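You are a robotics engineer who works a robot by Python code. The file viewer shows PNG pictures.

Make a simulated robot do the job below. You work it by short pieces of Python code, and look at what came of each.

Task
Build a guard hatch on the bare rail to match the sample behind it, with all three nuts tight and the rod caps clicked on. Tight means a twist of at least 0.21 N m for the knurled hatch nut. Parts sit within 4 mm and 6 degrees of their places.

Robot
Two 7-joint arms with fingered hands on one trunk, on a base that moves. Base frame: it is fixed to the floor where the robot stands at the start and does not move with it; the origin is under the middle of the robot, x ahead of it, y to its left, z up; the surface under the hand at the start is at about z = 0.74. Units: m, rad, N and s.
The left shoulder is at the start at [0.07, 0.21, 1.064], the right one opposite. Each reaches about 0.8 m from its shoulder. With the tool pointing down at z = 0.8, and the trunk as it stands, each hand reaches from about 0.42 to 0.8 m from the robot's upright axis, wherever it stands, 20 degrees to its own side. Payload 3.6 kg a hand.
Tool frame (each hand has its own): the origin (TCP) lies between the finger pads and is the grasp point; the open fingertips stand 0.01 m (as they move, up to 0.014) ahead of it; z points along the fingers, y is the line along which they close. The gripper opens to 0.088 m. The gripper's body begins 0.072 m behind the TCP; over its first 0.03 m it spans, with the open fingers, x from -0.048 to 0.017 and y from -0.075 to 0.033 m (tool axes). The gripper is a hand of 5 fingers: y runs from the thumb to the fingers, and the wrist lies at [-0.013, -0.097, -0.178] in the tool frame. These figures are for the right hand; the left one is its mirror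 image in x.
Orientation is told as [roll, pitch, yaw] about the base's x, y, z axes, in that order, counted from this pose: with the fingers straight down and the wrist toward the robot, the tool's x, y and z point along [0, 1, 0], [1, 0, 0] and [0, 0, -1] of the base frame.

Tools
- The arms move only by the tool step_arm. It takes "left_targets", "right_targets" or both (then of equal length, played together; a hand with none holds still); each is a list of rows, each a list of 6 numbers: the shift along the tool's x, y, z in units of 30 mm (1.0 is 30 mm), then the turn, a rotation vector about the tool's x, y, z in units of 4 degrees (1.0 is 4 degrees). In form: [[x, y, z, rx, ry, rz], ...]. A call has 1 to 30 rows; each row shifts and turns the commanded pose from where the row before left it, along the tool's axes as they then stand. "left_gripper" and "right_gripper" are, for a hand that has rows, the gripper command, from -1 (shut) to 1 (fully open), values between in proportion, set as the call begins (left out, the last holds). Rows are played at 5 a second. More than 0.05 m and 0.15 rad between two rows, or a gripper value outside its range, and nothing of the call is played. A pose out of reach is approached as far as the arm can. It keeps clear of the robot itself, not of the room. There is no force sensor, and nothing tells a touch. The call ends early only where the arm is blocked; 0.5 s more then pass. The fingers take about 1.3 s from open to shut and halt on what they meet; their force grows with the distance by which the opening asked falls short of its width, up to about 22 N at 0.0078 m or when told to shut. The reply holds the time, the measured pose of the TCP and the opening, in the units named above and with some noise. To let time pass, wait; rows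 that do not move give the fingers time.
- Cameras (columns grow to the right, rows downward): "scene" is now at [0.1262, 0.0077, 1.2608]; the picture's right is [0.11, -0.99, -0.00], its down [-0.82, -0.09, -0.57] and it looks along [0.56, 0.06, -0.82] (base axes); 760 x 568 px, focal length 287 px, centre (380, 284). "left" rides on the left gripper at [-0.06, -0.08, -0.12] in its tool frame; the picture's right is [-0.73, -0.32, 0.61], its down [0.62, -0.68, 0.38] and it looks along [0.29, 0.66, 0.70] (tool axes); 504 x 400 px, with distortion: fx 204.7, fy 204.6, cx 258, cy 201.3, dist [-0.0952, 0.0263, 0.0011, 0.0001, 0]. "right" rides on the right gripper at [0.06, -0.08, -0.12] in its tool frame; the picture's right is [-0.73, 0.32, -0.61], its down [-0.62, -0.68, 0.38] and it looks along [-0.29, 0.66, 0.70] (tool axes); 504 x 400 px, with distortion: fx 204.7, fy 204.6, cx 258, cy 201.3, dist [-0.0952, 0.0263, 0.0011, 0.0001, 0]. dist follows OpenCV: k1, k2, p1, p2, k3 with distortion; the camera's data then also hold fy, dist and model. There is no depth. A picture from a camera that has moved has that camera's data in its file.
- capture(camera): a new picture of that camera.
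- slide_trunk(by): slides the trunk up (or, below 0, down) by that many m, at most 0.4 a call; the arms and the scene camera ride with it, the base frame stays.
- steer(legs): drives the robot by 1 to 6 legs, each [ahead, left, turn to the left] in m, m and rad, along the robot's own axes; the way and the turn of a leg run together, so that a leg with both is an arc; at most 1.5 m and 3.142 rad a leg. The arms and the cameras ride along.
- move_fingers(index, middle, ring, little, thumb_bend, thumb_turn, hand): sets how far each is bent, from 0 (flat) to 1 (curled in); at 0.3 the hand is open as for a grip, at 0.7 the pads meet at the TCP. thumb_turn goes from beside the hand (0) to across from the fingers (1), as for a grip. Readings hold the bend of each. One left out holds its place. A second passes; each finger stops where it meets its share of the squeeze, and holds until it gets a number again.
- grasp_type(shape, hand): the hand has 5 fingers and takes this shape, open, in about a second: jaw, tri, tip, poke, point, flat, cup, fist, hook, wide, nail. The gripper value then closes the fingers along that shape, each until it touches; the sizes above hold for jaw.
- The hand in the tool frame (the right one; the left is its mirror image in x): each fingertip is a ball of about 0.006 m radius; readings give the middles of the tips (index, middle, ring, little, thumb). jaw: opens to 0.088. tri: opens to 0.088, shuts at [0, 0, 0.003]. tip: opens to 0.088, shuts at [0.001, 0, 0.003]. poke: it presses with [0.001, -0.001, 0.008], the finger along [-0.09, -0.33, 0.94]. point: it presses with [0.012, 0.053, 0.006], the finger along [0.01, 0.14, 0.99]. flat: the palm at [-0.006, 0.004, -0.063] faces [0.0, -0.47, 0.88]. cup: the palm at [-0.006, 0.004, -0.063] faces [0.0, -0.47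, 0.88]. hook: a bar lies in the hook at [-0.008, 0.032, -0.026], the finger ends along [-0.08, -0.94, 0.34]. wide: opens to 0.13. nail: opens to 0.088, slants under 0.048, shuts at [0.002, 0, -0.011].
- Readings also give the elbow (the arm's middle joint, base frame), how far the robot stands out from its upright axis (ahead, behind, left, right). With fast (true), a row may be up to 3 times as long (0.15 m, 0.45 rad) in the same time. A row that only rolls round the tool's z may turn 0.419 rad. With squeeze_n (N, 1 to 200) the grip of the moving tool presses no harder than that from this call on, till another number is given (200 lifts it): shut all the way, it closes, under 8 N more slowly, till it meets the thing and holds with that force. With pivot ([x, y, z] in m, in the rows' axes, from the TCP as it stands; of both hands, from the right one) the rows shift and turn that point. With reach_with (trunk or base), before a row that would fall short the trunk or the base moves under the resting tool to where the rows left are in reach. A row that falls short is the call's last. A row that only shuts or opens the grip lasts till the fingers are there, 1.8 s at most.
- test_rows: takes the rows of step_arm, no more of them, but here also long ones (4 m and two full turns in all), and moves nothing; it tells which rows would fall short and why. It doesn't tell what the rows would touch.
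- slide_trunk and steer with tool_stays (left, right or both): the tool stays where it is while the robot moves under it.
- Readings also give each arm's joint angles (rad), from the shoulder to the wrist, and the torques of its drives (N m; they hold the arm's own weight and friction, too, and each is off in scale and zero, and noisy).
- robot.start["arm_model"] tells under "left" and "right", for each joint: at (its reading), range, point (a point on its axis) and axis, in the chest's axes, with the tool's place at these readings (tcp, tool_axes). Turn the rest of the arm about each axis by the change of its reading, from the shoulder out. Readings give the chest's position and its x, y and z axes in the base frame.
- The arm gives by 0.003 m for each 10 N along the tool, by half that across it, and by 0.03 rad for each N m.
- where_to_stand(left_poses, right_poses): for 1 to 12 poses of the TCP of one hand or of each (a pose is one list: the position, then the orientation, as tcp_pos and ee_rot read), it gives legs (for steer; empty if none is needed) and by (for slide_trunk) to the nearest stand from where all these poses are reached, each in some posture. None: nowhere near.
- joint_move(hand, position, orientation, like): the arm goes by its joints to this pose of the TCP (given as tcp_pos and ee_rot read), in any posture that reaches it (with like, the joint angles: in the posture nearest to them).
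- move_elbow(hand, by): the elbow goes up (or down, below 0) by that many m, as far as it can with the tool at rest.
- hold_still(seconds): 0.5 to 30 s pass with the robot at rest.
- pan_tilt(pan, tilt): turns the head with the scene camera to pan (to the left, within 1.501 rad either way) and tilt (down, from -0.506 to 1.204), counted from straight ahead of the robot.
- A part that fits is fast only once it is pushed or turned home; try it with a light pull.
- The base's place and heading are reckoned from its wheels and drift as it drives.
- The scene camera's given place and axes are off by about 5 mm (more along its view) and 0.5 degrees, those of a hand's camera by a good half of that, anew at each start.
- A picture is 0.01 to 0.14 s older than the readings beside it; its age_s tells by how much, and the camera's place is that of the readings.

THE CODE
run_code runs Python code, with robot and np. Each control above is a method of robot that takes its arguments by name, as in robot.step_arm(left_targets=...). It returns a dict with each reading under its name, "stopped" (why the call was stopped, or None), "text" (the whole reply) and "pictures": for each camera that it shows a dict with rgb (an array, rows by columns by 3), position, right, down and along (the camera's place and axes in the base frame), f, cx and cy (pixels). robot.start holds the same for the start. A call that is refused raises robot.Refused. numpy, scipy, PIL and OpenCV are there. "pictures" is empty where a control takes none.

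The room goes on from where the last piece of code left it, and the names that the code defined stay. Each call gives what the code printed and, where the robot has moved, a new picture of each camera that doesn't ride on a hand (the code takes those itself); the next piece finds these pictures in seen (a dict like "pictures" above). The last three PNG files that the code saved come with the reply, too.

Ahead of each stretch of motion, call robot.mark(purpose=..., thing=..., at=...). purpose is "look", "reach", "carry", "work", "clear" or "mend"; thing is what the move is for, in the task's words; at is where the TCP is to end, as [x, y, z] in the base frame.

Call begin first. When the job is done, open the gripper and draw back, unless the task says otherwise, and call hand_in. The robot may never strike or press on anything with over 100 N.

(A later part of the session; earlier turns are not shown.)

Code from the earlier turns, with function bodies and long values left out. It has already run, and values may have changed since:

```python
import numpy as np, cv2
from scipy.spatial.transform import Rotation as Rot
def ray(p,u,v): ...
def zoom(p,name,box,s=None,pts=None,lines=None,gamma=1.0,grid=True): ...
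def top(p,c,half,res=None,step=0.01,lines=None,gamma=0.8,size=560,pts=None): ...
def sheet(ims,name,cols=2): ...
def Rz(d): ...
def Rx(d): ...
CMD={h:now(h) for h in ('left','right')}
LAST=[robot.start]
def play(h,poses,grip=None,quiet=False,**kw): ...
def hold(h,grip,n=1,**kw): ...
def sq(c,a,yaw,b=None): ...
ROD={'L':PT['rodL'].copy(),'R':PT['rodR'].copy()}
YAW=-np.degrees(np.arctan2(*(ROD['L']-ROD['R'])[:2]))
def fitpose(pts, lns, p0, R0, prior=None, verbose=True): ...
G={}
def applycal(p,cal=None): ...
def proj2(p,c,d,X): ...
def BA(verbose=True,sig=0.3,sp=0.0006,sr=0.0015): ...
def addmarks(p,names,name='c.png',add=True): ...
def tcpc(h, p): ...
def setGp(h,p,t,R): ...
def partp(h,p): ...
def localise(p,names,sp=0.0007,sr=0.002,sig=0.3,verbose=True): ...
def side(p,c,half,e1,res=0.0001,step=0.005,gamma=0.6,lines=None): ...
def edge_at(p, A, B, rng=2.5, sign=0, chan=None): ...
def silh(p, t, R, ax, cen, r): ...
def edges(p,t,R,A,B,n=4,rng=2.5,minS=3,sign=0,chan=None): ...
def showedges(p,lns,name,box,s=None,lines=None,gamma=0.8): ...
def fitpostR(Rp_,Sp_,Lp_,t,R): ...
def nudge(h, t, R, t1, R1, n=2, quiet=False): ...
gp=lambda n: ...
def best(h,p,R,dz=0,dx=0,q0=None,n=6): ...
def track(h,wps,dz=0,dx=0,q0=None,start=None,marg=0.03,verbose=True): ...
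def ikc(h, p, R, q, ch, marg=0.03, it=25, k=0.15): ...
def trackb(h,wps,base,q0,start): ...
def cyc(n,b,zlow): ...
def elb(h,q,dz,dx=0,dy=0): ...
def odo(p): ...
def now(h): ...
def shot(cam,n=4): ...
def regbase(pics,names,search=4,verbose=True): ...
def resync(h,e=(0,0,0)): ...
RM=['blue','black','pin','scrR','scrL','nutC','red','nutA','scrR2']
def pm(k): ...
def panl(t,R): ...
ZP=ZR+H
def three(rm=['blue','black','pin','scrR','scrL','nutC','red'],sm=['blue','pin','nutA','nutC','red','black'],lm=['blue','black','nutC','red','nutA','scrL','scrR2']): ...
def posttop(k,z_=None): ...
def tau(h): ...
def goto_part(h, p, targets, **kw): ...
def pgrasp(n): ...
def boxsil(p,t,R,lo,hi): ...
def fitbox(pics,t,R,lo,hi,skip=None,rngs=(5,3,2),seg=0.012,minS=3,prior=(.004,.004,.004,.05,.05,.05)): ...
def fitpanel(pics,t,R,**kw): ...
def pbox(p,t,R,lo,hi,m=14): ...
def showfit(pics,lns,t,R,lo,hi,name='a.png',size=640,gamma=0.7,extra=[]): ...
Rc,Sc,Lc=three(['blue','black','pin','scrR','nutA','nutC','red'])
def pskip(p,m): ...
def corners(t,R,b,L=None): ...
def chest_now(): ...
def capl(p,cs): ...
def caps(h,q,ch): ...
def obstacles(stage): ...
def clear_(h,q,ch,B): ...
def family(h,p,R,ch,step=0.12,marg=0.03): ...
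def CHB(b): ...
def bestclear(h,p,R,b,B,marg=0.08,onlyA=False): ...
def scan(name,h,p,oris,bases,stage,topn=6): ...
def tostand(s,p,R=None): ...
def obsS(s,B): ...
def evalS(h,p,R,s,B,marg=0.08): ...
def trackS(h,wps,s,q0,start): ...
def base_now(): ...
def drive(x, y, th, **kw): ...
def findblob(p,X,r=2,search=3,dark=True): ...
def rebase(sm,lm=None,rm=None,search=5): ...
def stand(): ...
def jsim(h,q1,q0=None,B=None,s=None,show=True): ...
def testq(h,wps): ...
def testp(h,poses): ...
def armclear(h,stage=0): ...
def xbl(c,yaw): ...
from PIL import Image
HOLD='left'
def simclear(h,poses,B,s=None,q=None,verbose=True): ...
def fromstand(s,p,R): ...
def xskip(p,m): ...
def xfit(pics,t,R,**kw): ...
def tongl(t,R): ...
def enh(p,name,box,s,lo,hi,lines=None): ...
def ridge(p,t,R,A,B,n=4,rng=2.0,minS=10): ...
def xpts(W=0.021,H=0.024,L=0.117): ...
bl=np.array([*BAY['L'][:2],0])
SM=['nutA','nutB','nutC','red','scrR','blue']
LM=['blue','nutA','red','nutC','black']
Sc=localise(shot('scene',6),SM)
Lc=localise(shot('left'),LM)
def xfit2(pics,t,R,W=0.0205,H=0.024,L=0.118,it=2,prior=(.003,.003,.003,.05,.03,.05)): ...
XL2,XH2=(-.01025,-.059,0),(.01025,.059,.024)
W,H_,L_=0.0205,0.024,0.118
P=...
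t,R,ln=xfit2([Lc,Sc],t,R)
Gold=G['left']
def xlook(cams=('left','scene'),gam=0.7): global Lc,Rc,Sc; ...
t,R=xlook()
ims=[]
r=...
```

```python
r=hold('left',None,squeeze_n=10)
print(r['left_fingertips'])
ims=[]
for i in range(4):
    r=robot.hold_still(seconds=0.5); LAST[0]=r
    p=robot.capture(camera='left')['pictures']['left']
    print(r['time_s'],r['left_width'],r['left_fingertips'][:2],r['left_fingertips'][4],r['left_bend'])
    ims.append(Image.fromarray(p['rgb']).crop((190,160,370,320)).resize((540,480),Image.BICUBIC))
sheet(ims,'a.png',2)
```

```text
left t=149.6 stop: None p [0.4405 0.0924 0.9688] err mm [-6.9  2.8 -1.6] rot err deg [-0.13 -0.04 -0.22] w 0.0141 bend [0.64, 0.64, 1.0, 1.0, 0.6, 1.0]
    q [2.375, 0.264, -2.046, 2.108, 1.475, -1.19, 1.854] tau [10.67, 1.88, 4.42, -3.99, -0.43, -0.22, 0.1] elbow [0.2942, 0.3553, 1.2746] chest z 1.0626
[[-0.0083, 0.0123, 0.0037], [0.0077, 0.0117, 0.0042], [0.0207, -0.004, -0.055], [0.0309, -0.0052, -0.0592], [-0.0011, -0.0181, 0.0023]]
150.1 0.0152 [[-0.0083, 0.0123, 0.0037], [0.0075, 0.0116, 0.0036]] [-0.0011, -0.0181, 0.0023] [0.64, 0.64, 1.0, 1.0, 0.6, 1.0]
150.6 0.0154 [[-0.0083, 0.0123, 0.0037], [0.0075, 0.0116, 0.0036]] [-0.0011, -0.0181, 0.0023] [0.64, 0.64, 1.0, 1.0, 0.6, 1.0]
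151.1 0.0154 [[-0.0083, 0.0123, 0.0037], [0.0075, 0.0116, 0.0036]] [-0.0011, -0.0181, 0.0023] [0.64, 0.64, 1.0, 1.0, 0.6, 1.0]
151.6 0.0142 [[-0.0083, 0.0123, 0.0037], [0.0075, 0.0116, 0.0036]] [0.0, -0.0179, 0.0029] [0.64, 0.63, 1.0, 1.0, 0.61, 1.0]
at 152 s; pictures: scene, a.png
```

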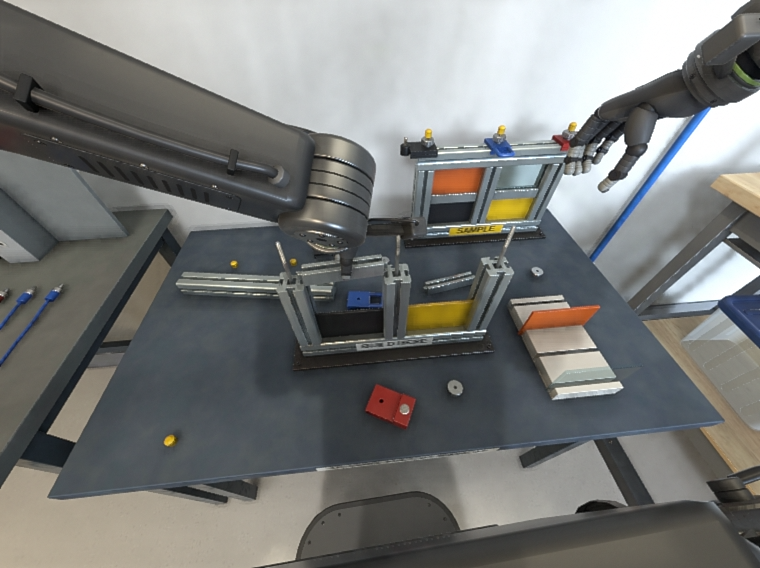

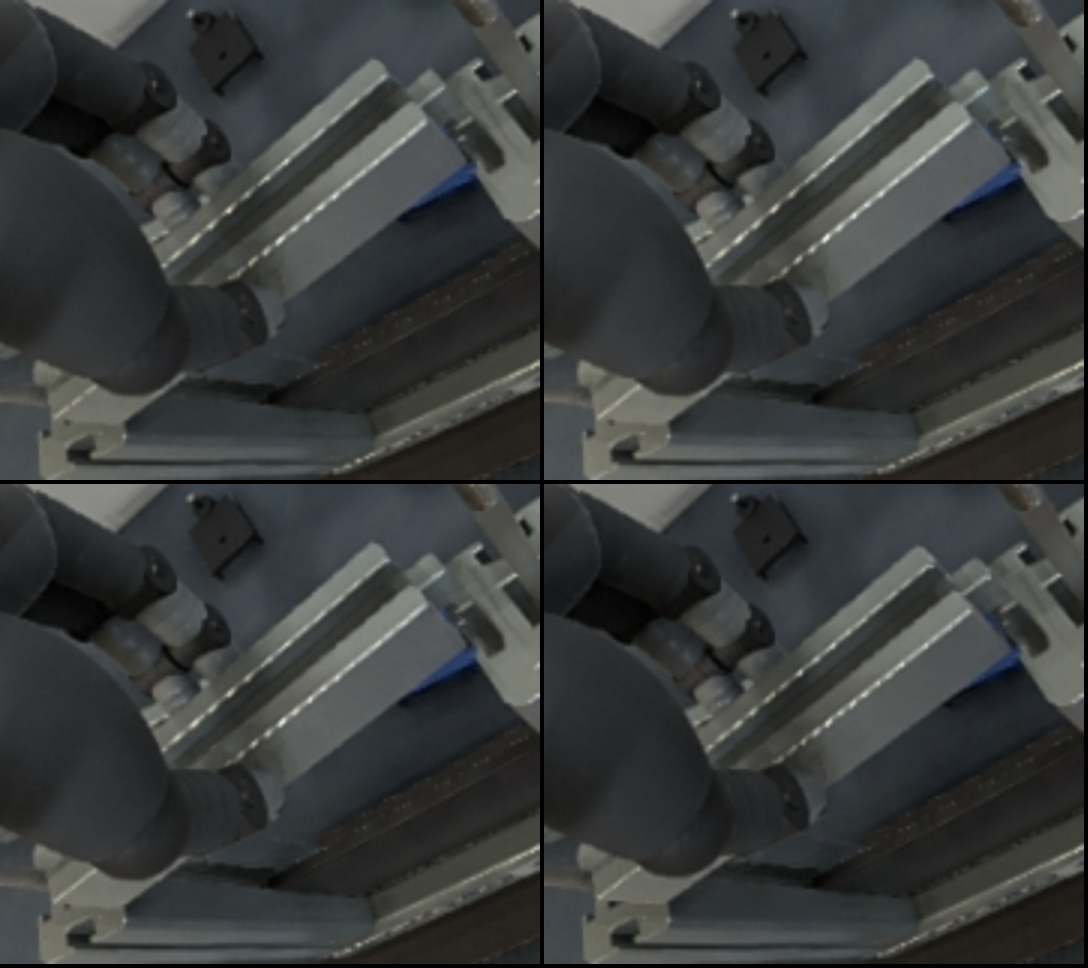

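```python
import io,contextlib
def lnres(ln,t,R):
    o=[]
    for p,A,B,uv in ln:
        c,d=ray(p,*uv); a=t+R@np.array(A)-c; b=t+R@np.array(B)-c; n=np.cross(a,b); o.append(p['f']*(n@d)/np.linalg.norm(n))
    return np.array(o)
def xfit3(pics,t,R,yaws=(-9,-6,-3,0,3,6,9)):
    best=None
    for y in yaws:
        with contextlib.redirect_stdout(io.StringIO()):
            a,b,ln=xfit2(pics,t,Rz(y)@R,it=3)
        e=lnres(ln,a,b); sc=np.exp(-e**2/0.5).sum()
        if best is None or sc>best[0]: best=(sc,a,b,ln,e)
    sc,t,R,ln,e=best; print('fit',t,np.round(Rot.from_matrix(R).as_euler('xyz',degrees=True),2),'score %.1f of %d'%(sc,len(ln)),np.round(e,1))
    return t,R,ln
def xlook(cams=('left','scene'),gam=0.7,yaws=(-9,-6,-3,0,3,6,9)):
    global Lc,Sc,Rc
    pics=[]
    for c_ in cams:
        if c_=='scene': Sc=localise(shot('scene',6),SM,verbose=False); pics.append(Sc)
        if c_=='left': Lc=localise(shot('left'),LM,verbose=False); pics.append(Lc)
        if c_=='right': Rc=localise(shot('right'),RM,verbose=False); pics.append(Rc)
    t,R=partp(HOLD,pics[0]); t,R,ln=xfit3(pics,t,R,yaws)
    showfit(pics,ln,t,R,XL2,XH2,size=800,gamma=gam,extra=tongl(t,R)+[sq(np.array([*ROD[k][:2],ZP]),0.04,YAW) for k in 'LMR'])
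    r=LAST[0]; print(r[HOLD+'_fingertips'],r[HOLD+'_bend'])
    return t,R
t,R=xlook()
```

```text
part [0.4374 0.0946 0.9536] [ 0.19 -0.33 -2.74]
fit [0.4364 0.0942 0.9551] [-1.08 -1.54  1.29] score 35.5 of 41 [ 0.2 -0.  -0.2  0.1  0.1 -0.2 -0.  -0.2 -0.   0.5  0.4  0.4 -0.6 -0.8  0.8 -0.1 -0.  -0.  -0.3 -0.3 -0.3  0.2  0.1 -0.  -0.1 -0.1 -0.1 -0.1 -0.1 -0.1  0.
  0.   0.3  0.3  1.1 -0.   0.2  0.1  0.2 -0.3  0.1]
[[-0.0083, 0.0123, 0.0037], [0.0075, 0.0116, 0.0036], [0.0207, -0.004, -0.055], [0.0309, -0.0052, -0.0592], [0.0, -0.0179, 0.0029]] [0.64, 0.63, 1.0, 1.0, 0.61, 1.0]
at 152 s; pictures: a.png
```

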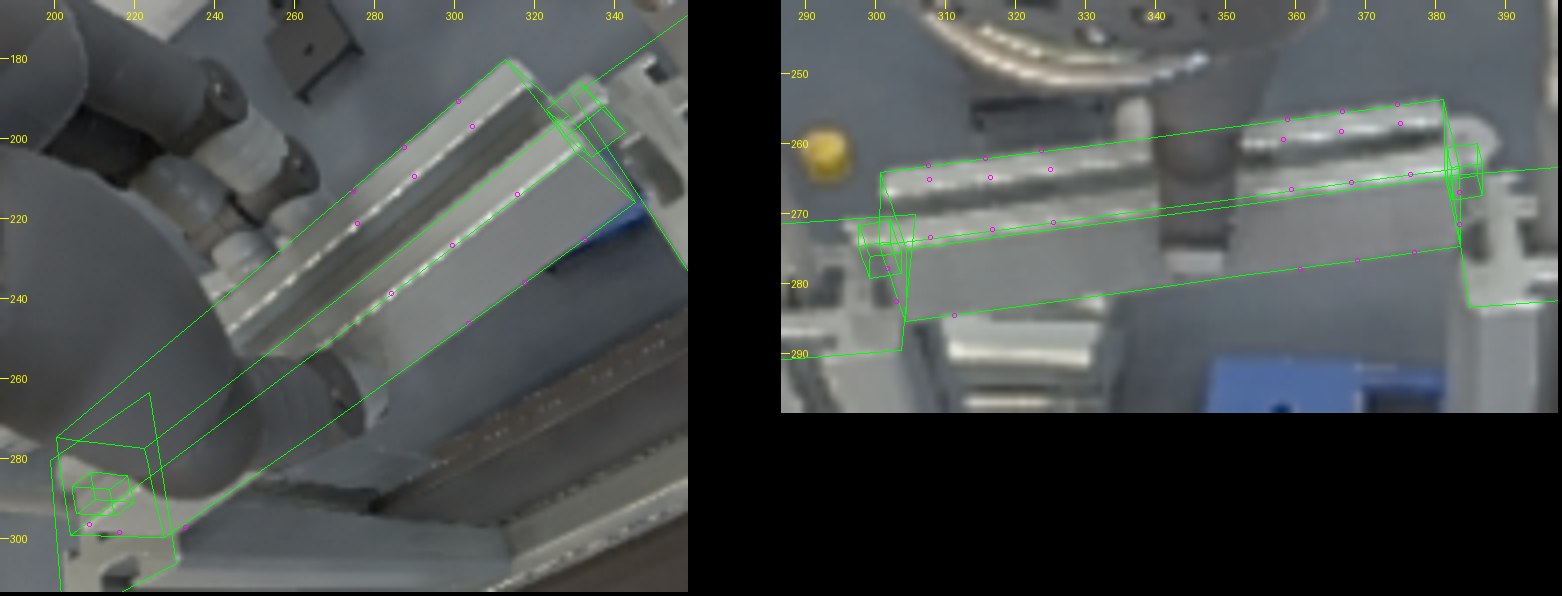

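```python
setGp('left',Lc,t+[0,-0.0002,0],R)
goto_part('left',Lc,[(bl+[0,0,ZP+0.003],Rz(YAW)),(bl+[0,0,ZP-0.003],Rz(YAW))],v=0.004,w=0.04,blend=0.001)
t,R=xlook()
```

```text
left t=153.1 stop: None p [0.4436 0.0925 0.9612] err mm [-5.2  3.7 -0.9] rot err deg [-0.01 -0.18  0.03] w 0.0142 bend [0.64, 0.63, 1.0, 1.0, 0.61, 1.0]
    q [2.358, 0.262, -2.059, 2.098, 1.47, -1.157, 1.784] tau [10.32, 1.33, 4.52, -3.94, -0.48, -0.11, 0.11] elbow [0.2974, 0.3564, 1.2702] chest z 1.0631
part [0.4384 0.0946 0.9477] [ 0.12 -0.01 -2.3 ]
fit [0.4389 0.092  0.9455] [-5.61  0.93 -1.5 ] score 40.9 of 44 [ 0.   0.   0.  -0.2 -0.4 -0.2  0.   0.   0.1  0.1 -0.1 -0.  -0.1  0.1 -0.1 -0.   0.3  0.3  0.2 -0.1 -0.1 -0.1  0.3  0.3  0.2 -0.   0.  -0.   0.1 -0.1 -0.3
 -0.2 -0.1  0.   0.1  0.6  0.1 -0.1 -0.7  0.1  0.1  0.2  0.   0.2]
[[-0.0083, 0.0123, 0.0037], [0.0081, 0.012, 0.0045], [0.0207, -0.004, -0.055], [0.0309, -0.0052, -0.0592], [0.0, -0.0179, 0.0029]] [0.64, 0.63, 1.0, 1.0, 0.61, 1.0]
at 153 s; pictures: scene, a.png
```

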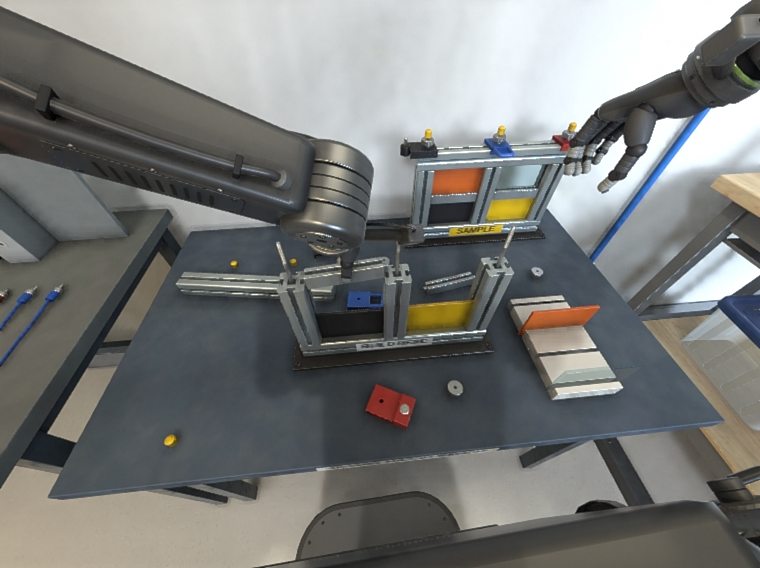

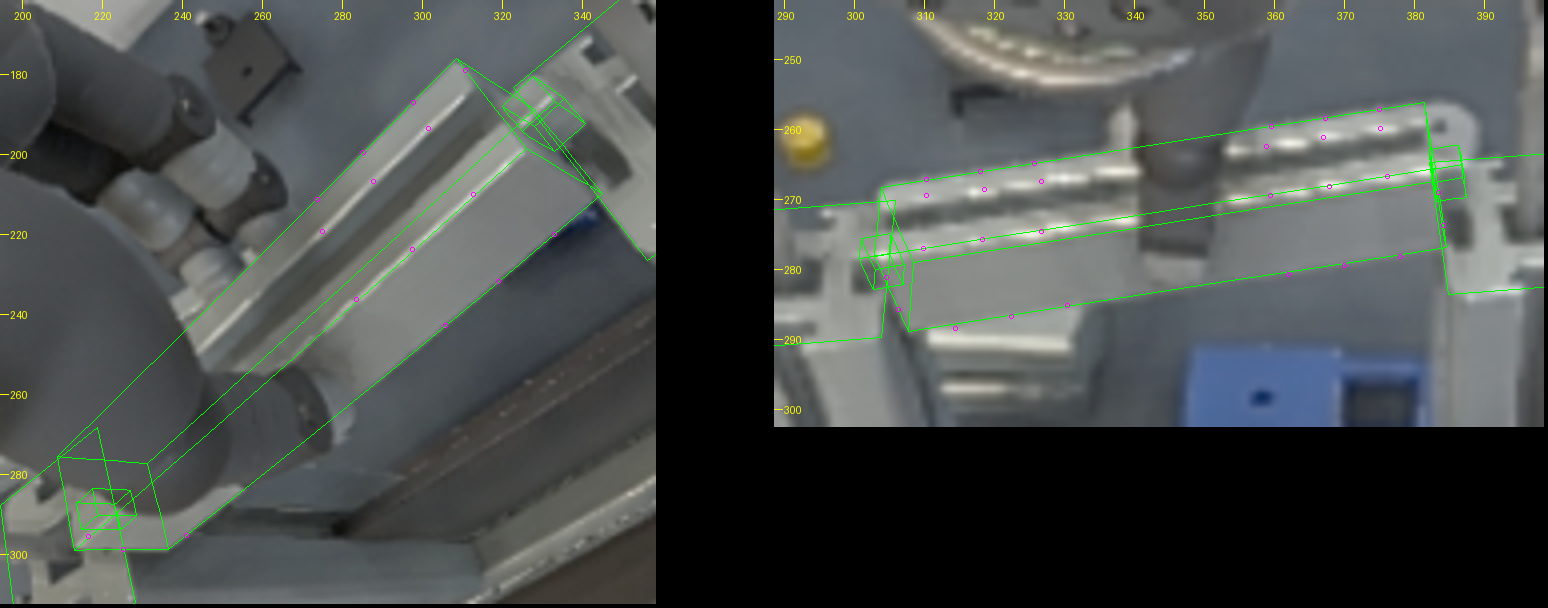

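```python
setGp('left',Lc,t,R)
E=lambda a,b,c:Rot.from_euler('xyz',[a,b,c],degrees=True).as_matrix()
goto_part('left',Lc,[(np.array([0.4379,0.0938,0.9463]),E(-5,0.3,-2.4)),(np.array([0.4376,0.0945,0.9435]),E(-0.5,0,YAW))],v=0.003,w=0.03,blend=0.001)
t,R=xlook(yaws=(-3,0,3))
```

```text
left t=154.6 stop: None p [0.4398 0.0946 0.9585] err mm [-7.3  4.7 -1.8] rot err deg [-0.2  -0.01 -0.22] w 0.0141 bend [0.64, 0.63, 1.0, 1.0, 0.61, 1.0]
    q [2.367, 0.213, -2.063, 2.087, 1.477, -1.201, 1.749] tau [10.57, 2.37, 4.2, -3.91, -0.39, -0.3, 0.01] elbow [0.2935, 0.3423, 1.2746] chest z 1.0631
part [0.4364 0.0948 0.9426] [-0.76  0.04 -2.79]
fit [0.4356 0.0953 0.9448] [ 2.12 -0.55 -4.  ] score 35.4 of 44 [ 0.1  0.  -0.2  0.2  0.1  0.1 -0.1 -0.2 -0.4  0.6  0.6  0.5 -0.1 -0.3 -0.6  0.4  0.1 -1.1 -0.2 -0.9 -0.7 -0.4  0.1  0.2  0.3 -0.2 -0.1  0.   1.1 -0.8 -0.2
 -0.   0.2 -0.   0.1  0.2  0.2  0.   0.3  0.3  0.3  0.1 -0.  -0.1]
[[-0.0067, 0.0121, 0.003], [0.0067, 0.012, 0.0036], [0.0207, -0.004, -0.055], [0.0309, -0.0052, -0.0592], [0.0, -0.0179, 0.0029]] [0.64, 0.63, 1.0, 1.0, 0.61, 1.0]
at 155 s; pictures: scene, a.png
```

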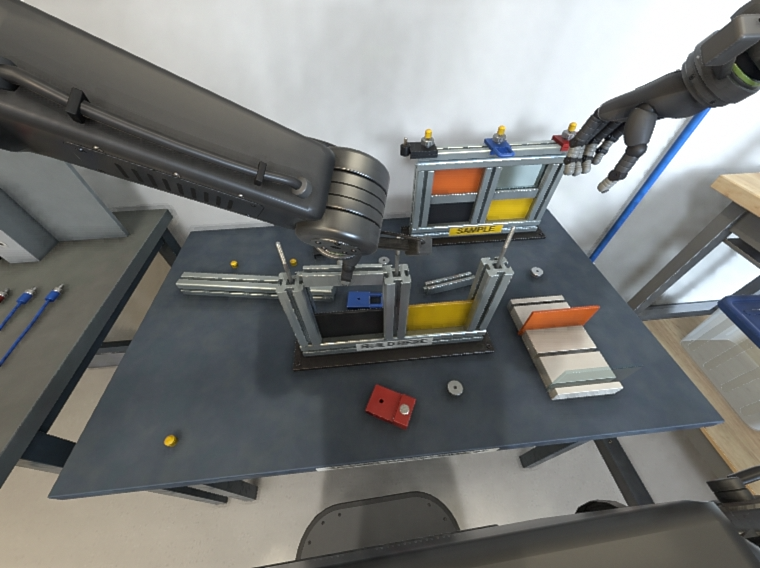

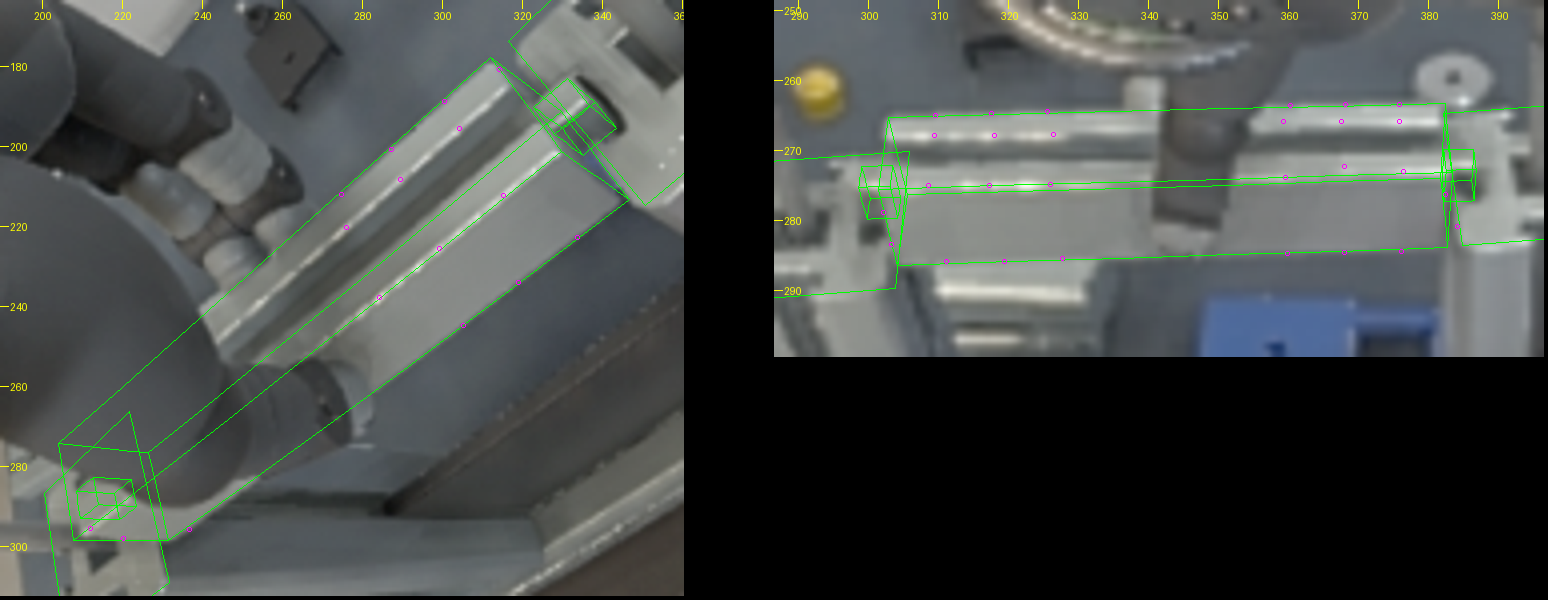

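```python
setGp('left',Lc,t,R)
goto_part('left',Lc,[(np.array([0.4376,0.0942,0.9448]),E(0,0,YAW))],v=0.003,w=0.03,blend=0.001)
t,R=xlook(yaws=(-3,0,3))
zoom(Lc,'b.png',(300,165,365,225),14,gamma=0.8)
```

```text
left t=155.5 stop: None p [0.4429 0.0929 0.9595] err mm [-6.5  3.5 -0.7] rot err deg [ 0.18 -0.26 -0.28] w 0.0141 bend [0.64, 0.63, 1.0, 1.0, 0.61, 1.0]
    q [2.358, 0.229, -2.061, 2.084, 1.478, -1.194, 1.772] tau [10.56, 2.5, 4.38, -4.14, -0.43, -0.27, 0.13] elbow [0.3008, 0.3463, 1.2679] chest z 1.0631
part [0.4384 0.0939 0.9457] [ 0.48 -0.17 -2.63]
fit [0.4393 0.095  0.9434] [ 1.8   0.49 -2.8 ] score 35.7 of 44 [ 0.2  0.2  0.1 -0.3 -0.3 -0.2 -0.  -0.  -0.  -0.2 -0.1  0.1  0.4  0.3  0.  -0.   0.1  0.4 -0.6 -0.3  0.1 -0.5  0.5  0.3  0.3  0.1  0.2 -0.   1.  -0.9 -0.5
 -0.2 -0.4 -0.1  0.1  1.  -0.8 -0.2 -0.1  0.2 -0.   0.1 -0.3 -0.7]
[[-0.0067, 0.0121, 0.003], [0.0067, 0.012, 0.0036], [0.0207, -0.004, -0.055], [0.0309, -0.0052, -0.0592], [0.0, -0.0179, 0.0029]] [0.64, 0.63, 1.0, 1.0, 0.61, 1.0]
at 156 s; pictures: scene, a.png, b.png
```

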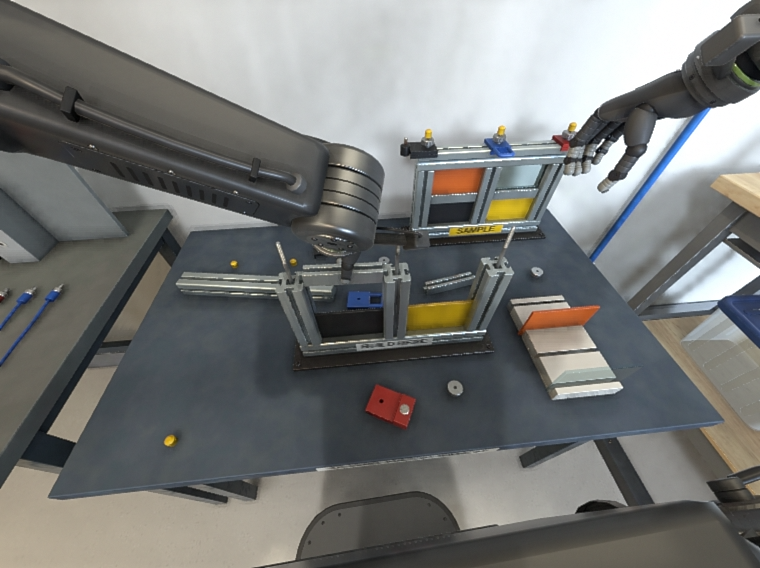

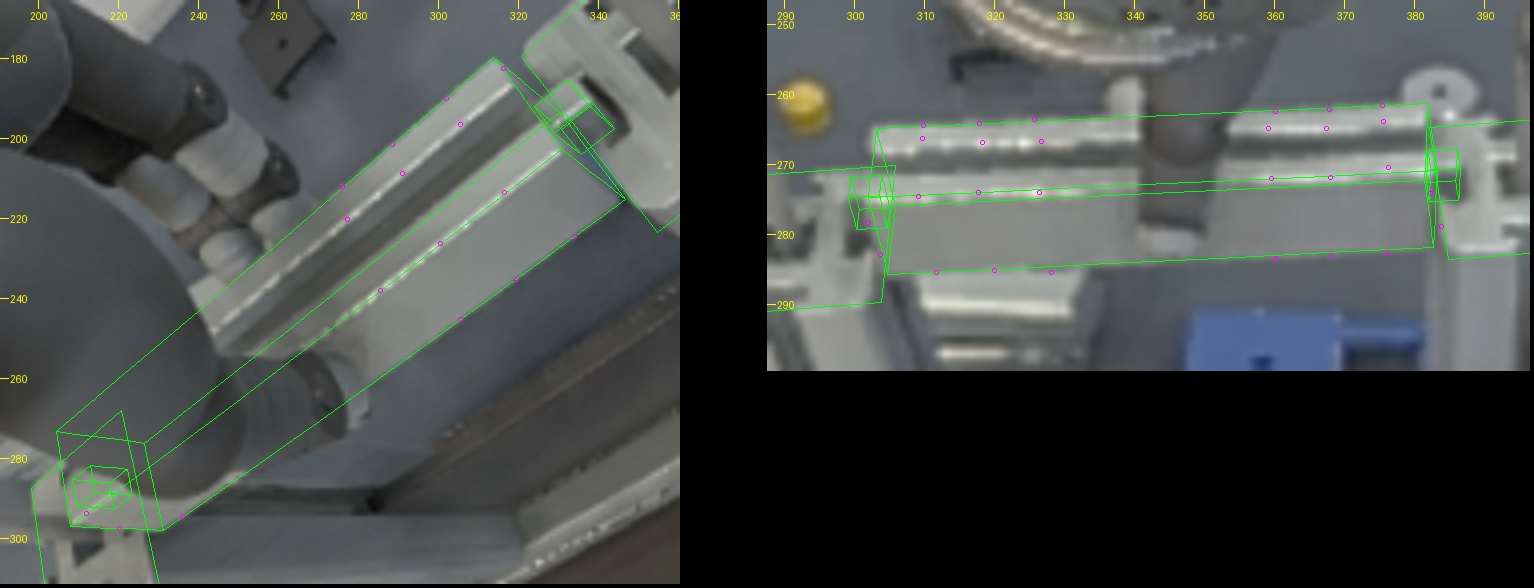

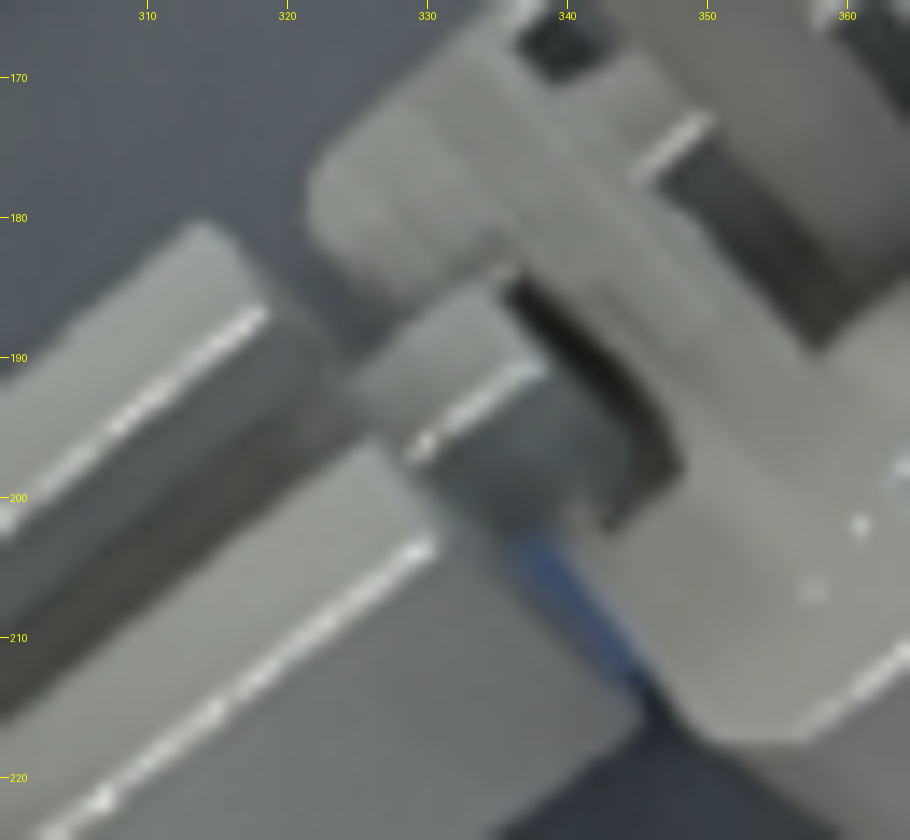

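```python
p0,R0=CMD['left']
play('left',[(p0+[-0.0005,-0.0002,-0.002],Rx(-0.6)@R0),(p0+[-0.0007,-0.0003,-0.005],Rx(-1)@R0),(p0+[-0.0007,-0.0003,-0.009],Rx(-1)@R0)])
t,R=xlook(yaws=(-3,0,3))
```

```text
left t=156.5 stop: None p [0.4423 0.0924 0.9504] err mm [-6.4  3.4 -0.8] rot err deg [ 0.13  0.   -0.25] w 0.0141 bend [0.64, 0.64, 1.0, 1.0, 0.61, 1.0]
    q [2.339, 0.23, -2.07, 2.094, 1.449, -1.178, 1.799] tau [10.31, 1.54, 3.81, -3.35, -0.48, -0.26, 0.17] elbow [0.3019, 0.347, 1.2666] chest z 1.0631
part [0.437  0.0926 0.9364] [-0.61  0.11 -2.51]
fit [0.4363 0.0933 0.9342] [ 0.96  0.8  -3.84] score 21.1 of 31 [-0.5  0.2  0.5 -0.5  0.2  0.5 -0.8 -0.3  0.2 -0.2 -0.  -0.6 -0.3  0.  -0.9 -0.7  0.3 -0.4  0.3  0.7 -0.4 -0.   0.5  0.8 -0.2 -1.2 -0.4 -0.4 -0.   0.5 -0.4]
[[-0.0067, 0.0121, 0.003], [0.0067, 0.012, 0.0036], [0.0207, -0.004, -0.055], [0.0309, -0.0052, -0.0592], [-0.0005, -0.0173, 0.0033]] [0.64, 0.64, 1.0, 1.0, 0.61, 1.0]
at 157 s; pictures: scene, a.png
```

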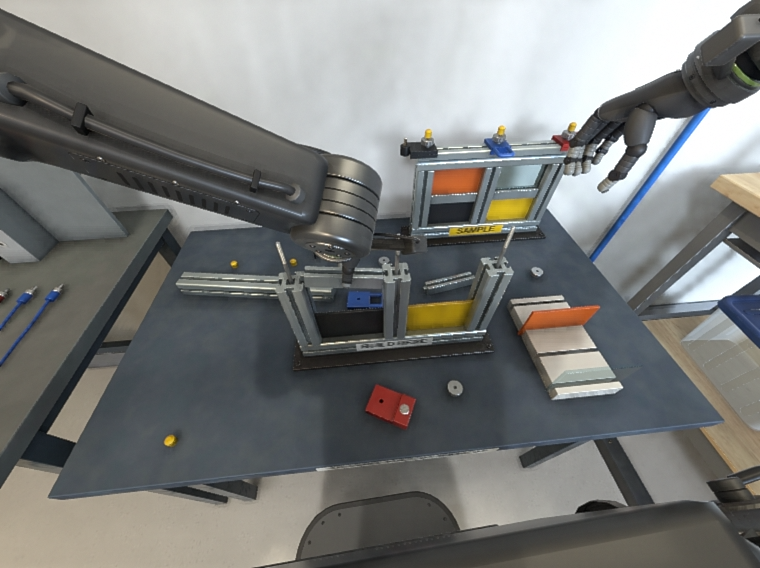

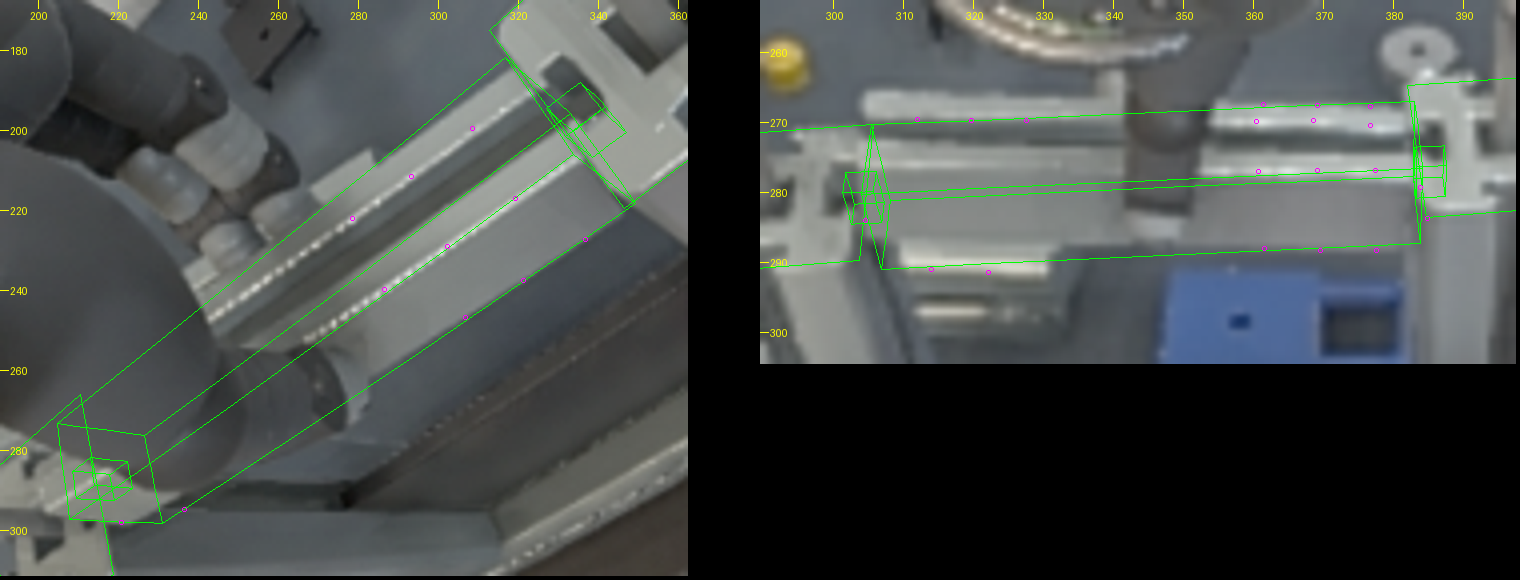

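```python
t,R,ln=xfit3([Lc,Sc],np.array([0.438,0.0955,0.937]),E(7,0,YAW),(-3,0,3))
showfit([Lc,Sc],ln,t,R,XL2,XH2,size=800,gamma=0.7,extra=tongl(t,R)+[sq(np.array([*ROD[k][:2],ZP]),0.04,YAW) for k in 'LMR'])
print('tongues',t+R@[0,0.062,0.007],t+R@[0,-0.062,0.007],'slots',bl+Rz(YAW)@[0,0.062,0],bl+Rz(YAW)@[0,-0.062,0])
enh(Sc,'b.png',(272,255,322,298),20,60,200)
enh(Lc,'c.png',(175,265,245,335),14,60,170)
```

```text
fit [0.4359 0.0952 0.9389] [ 8.6   0.09 -2.58] score 33.7 of 40 [ 0.1 -0.1 -0.2  0.4  0.2  0.  -0.2 -0.2 -0.3  0.7  0.6  0.7 -0.2 -0.1  0.  -0.  -0.2 -0.4 -0.4 -0.3 -0.7 -0.2  0.1  0.2  0.2  0.  -0.2 -0.1 -0.3 -0.1 -0.3
  0.4  0.   1.  -0.1 -0.1 -0.2  0.1  0.1 -0.3]
tongues [0.4387 0.1554 0.9551] [0.4331 0.0329 0.9366] slots [0.4403 0.1558 0.    ] [0.4349 0.0319 0.    ]
at 157 s; pictures: a.png, b.png, c.png
```

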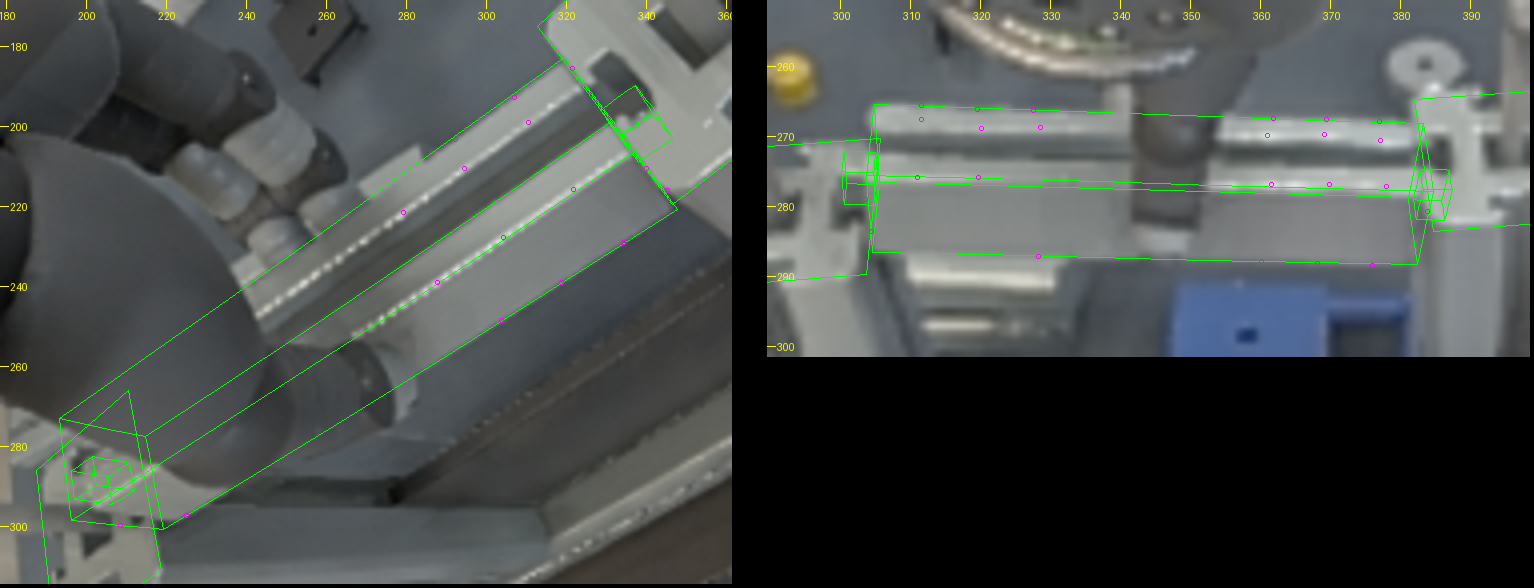

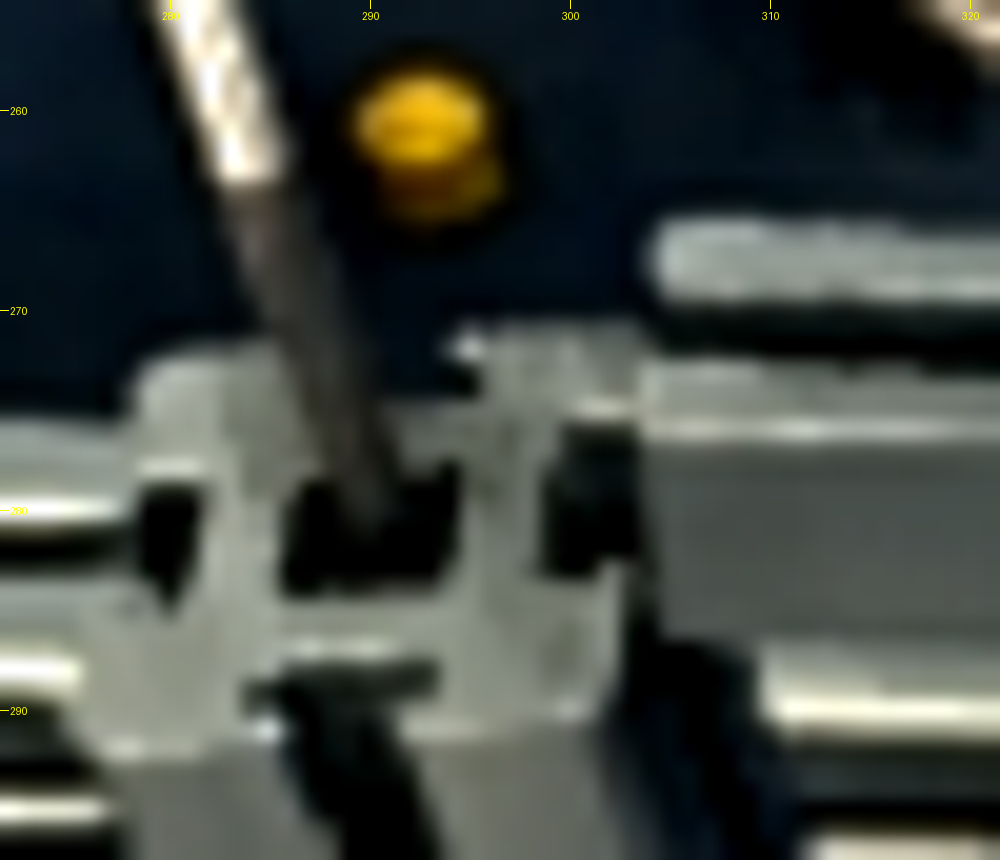

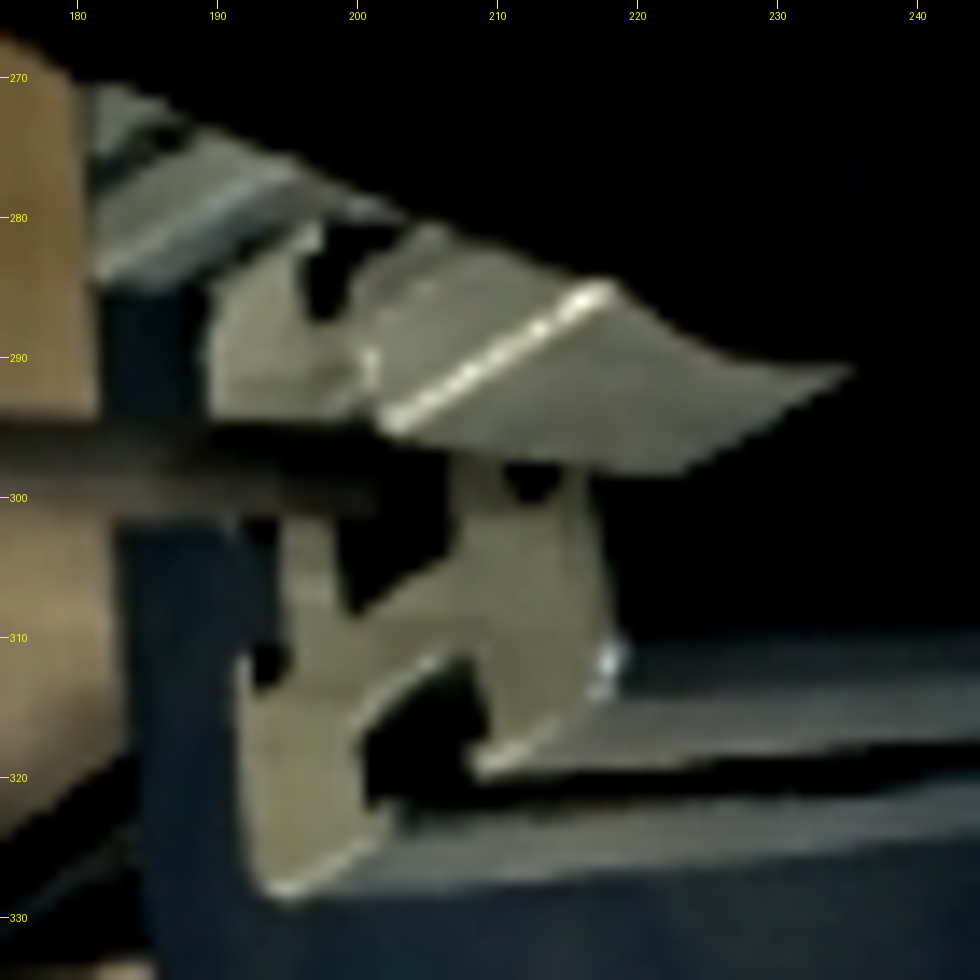

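```python
P=[(Lc,(-W/2,L_/2,H_),(202,295.7)),(Lc,(-W/2,L_/2,0),(223,298.5)),(Sc,(-W/2,L_/2,H_),(303.6,276)),(Sc,(-W/2,L_/2,0),(304.8,286.5)),(Sc,(W/2,L_/2,H_),(304.3,265.2))]
ln2=[l for l in ln if not (l[0]['cam']=='left' and l[1][1]>0)]
t,R=fitpose(P,ln2,t,R)
print('tongues',t+R@[0,0.062,0.007],t+R@[0,-0.062,0.007],'slots',bl+Rz(YAW)@[0,0.062,0],bl+Rz(YAW)@[0,-0.062,0])
ims=[]
for k in 'LM':
    c,l=posttop(k)
    for p in (Sc,Lc): ims.append(top(p,c,0.03,lines=l+[sq(c+Rz(YAW)@[0,s_*0.0165,0],0.009,YAW,0.007) for s_ in (-1,1)],size=480))
sheet(ims,'a.png',2)
```

```text
pose [0.437  0.0946 0.9373] rpy [ 6.48  0.26 -4.09] sd [0.3 0.2 0.4] [0.4  0.49 0.27] 
 res [-2.5 -0.  -0.7 -0.8  0.2 -0.1  0.4  0.3  1.   0.7  0.3 -0.  -0.3  0.4  0.2  0.   0.1 -0.1 -0.4  0.7  0.7  0.5  0.1 -0.1 -0.2 -0.4 -0.4 -0.4 -0.8 -0.1  0.
  0.2  0.2 -0.1 -0.2 -0.  -0.2  0.2  0.   0.7  0.4  1.4  0.1  0.2  0.2  0.5 -0.3 -0.5]
tongues [0.4414 0.1552 0.9513] [0.4326 0.0323 0.9373] slots [0.4403 0.1558 0.    ] [0.4349 0.0319 0.    ]
at 157 s; pictures: a.png
```

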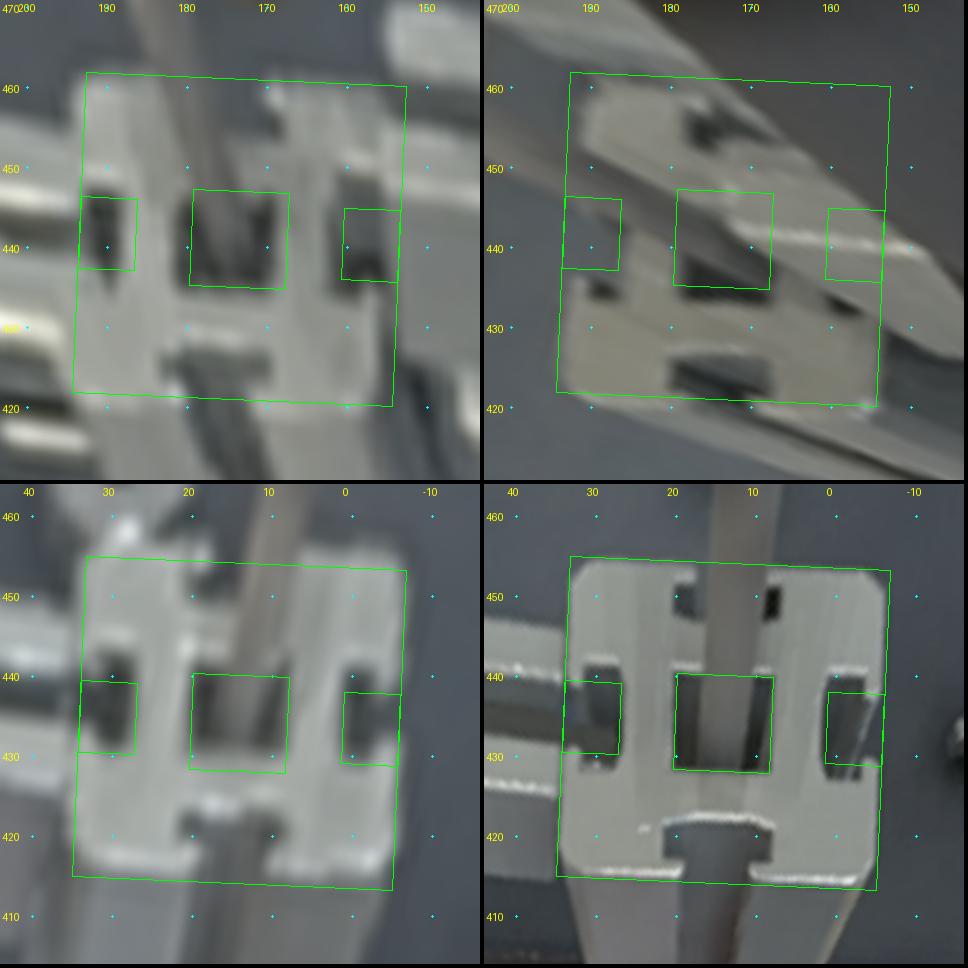

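```python
p0,R0=CMD['left']; pt,Rt=tcpc('left',Lc); piv=t+R@[0,-0.062,0.012]
def about(dR,d=(0,0,0)): return (p0+piv+dR@(pt-piv)-pt+np.array(d),dR@R0)
play('left',[about(Rz(1)),about(Rz(2)),about(Rz(2)@Rx(-1.5)),about(Rz(2)@Rx(-4)),about(Rz(1.8)@Rx(-6))])
setGp('left',Lc,t,R)
t,R=xlook(yaws=(-3,0,3))
```

```text
left t=158.1 stop: None p [0.4394 0.0923 0.9428] err mm [-7.3  2.5 -2. ] rot err deg [-0.2   0.09 -0.1 ] w 0.015 bend [0.64, 0.63, 1.0, 1.0, 0.6, 1.0]
    q [2.327, 0.281, -2.086, 2.147, 1.386, -1.119, 1.918] tau [11.38, 1.66, 4.63, -3.56, -0.34, -0.22, 0.11] elbow [0.3032, 0.3614, 1.2603] chest z 1.0633
part [0.4349 0.0932 0.9303] [ 0.14 -0.22 -2.04]
fit [0.4348 0.0917 0.9293] [-2.44  0.41 -1.7 ] score 39.4 of 44 [ 0.2  0.  -0.1  0.1 -0.  -0.1 -0.1 -0.2 -0.2  0.4  0.3  0.4  0.2  0.  -0.4  0.4 -0.  -0.1 -0.2 -0.3 -0.3 -0.4  0.   0.1  0.1 -0.1 -0.1 -0.2  0.3 -0.2 -0.1
 -0.  -0.   0.1  0.2  0.2 -0.2  0.2 -0.6  0.2  0.2  0.2 -0.8 -0.2]
[[-0.0067, 0.0121, 0.003], [0.0067, 0.012, 0.0036], [0.0207, -0.004, -0.055], [0.0309, -0.0052, -0.0592], [-0.0005, -0.0173, 0.0033]] [0.64, 0.63, 1.0, 1.0, 0.6, 1.0]
at 158 s; pictures: scene, a.png
```

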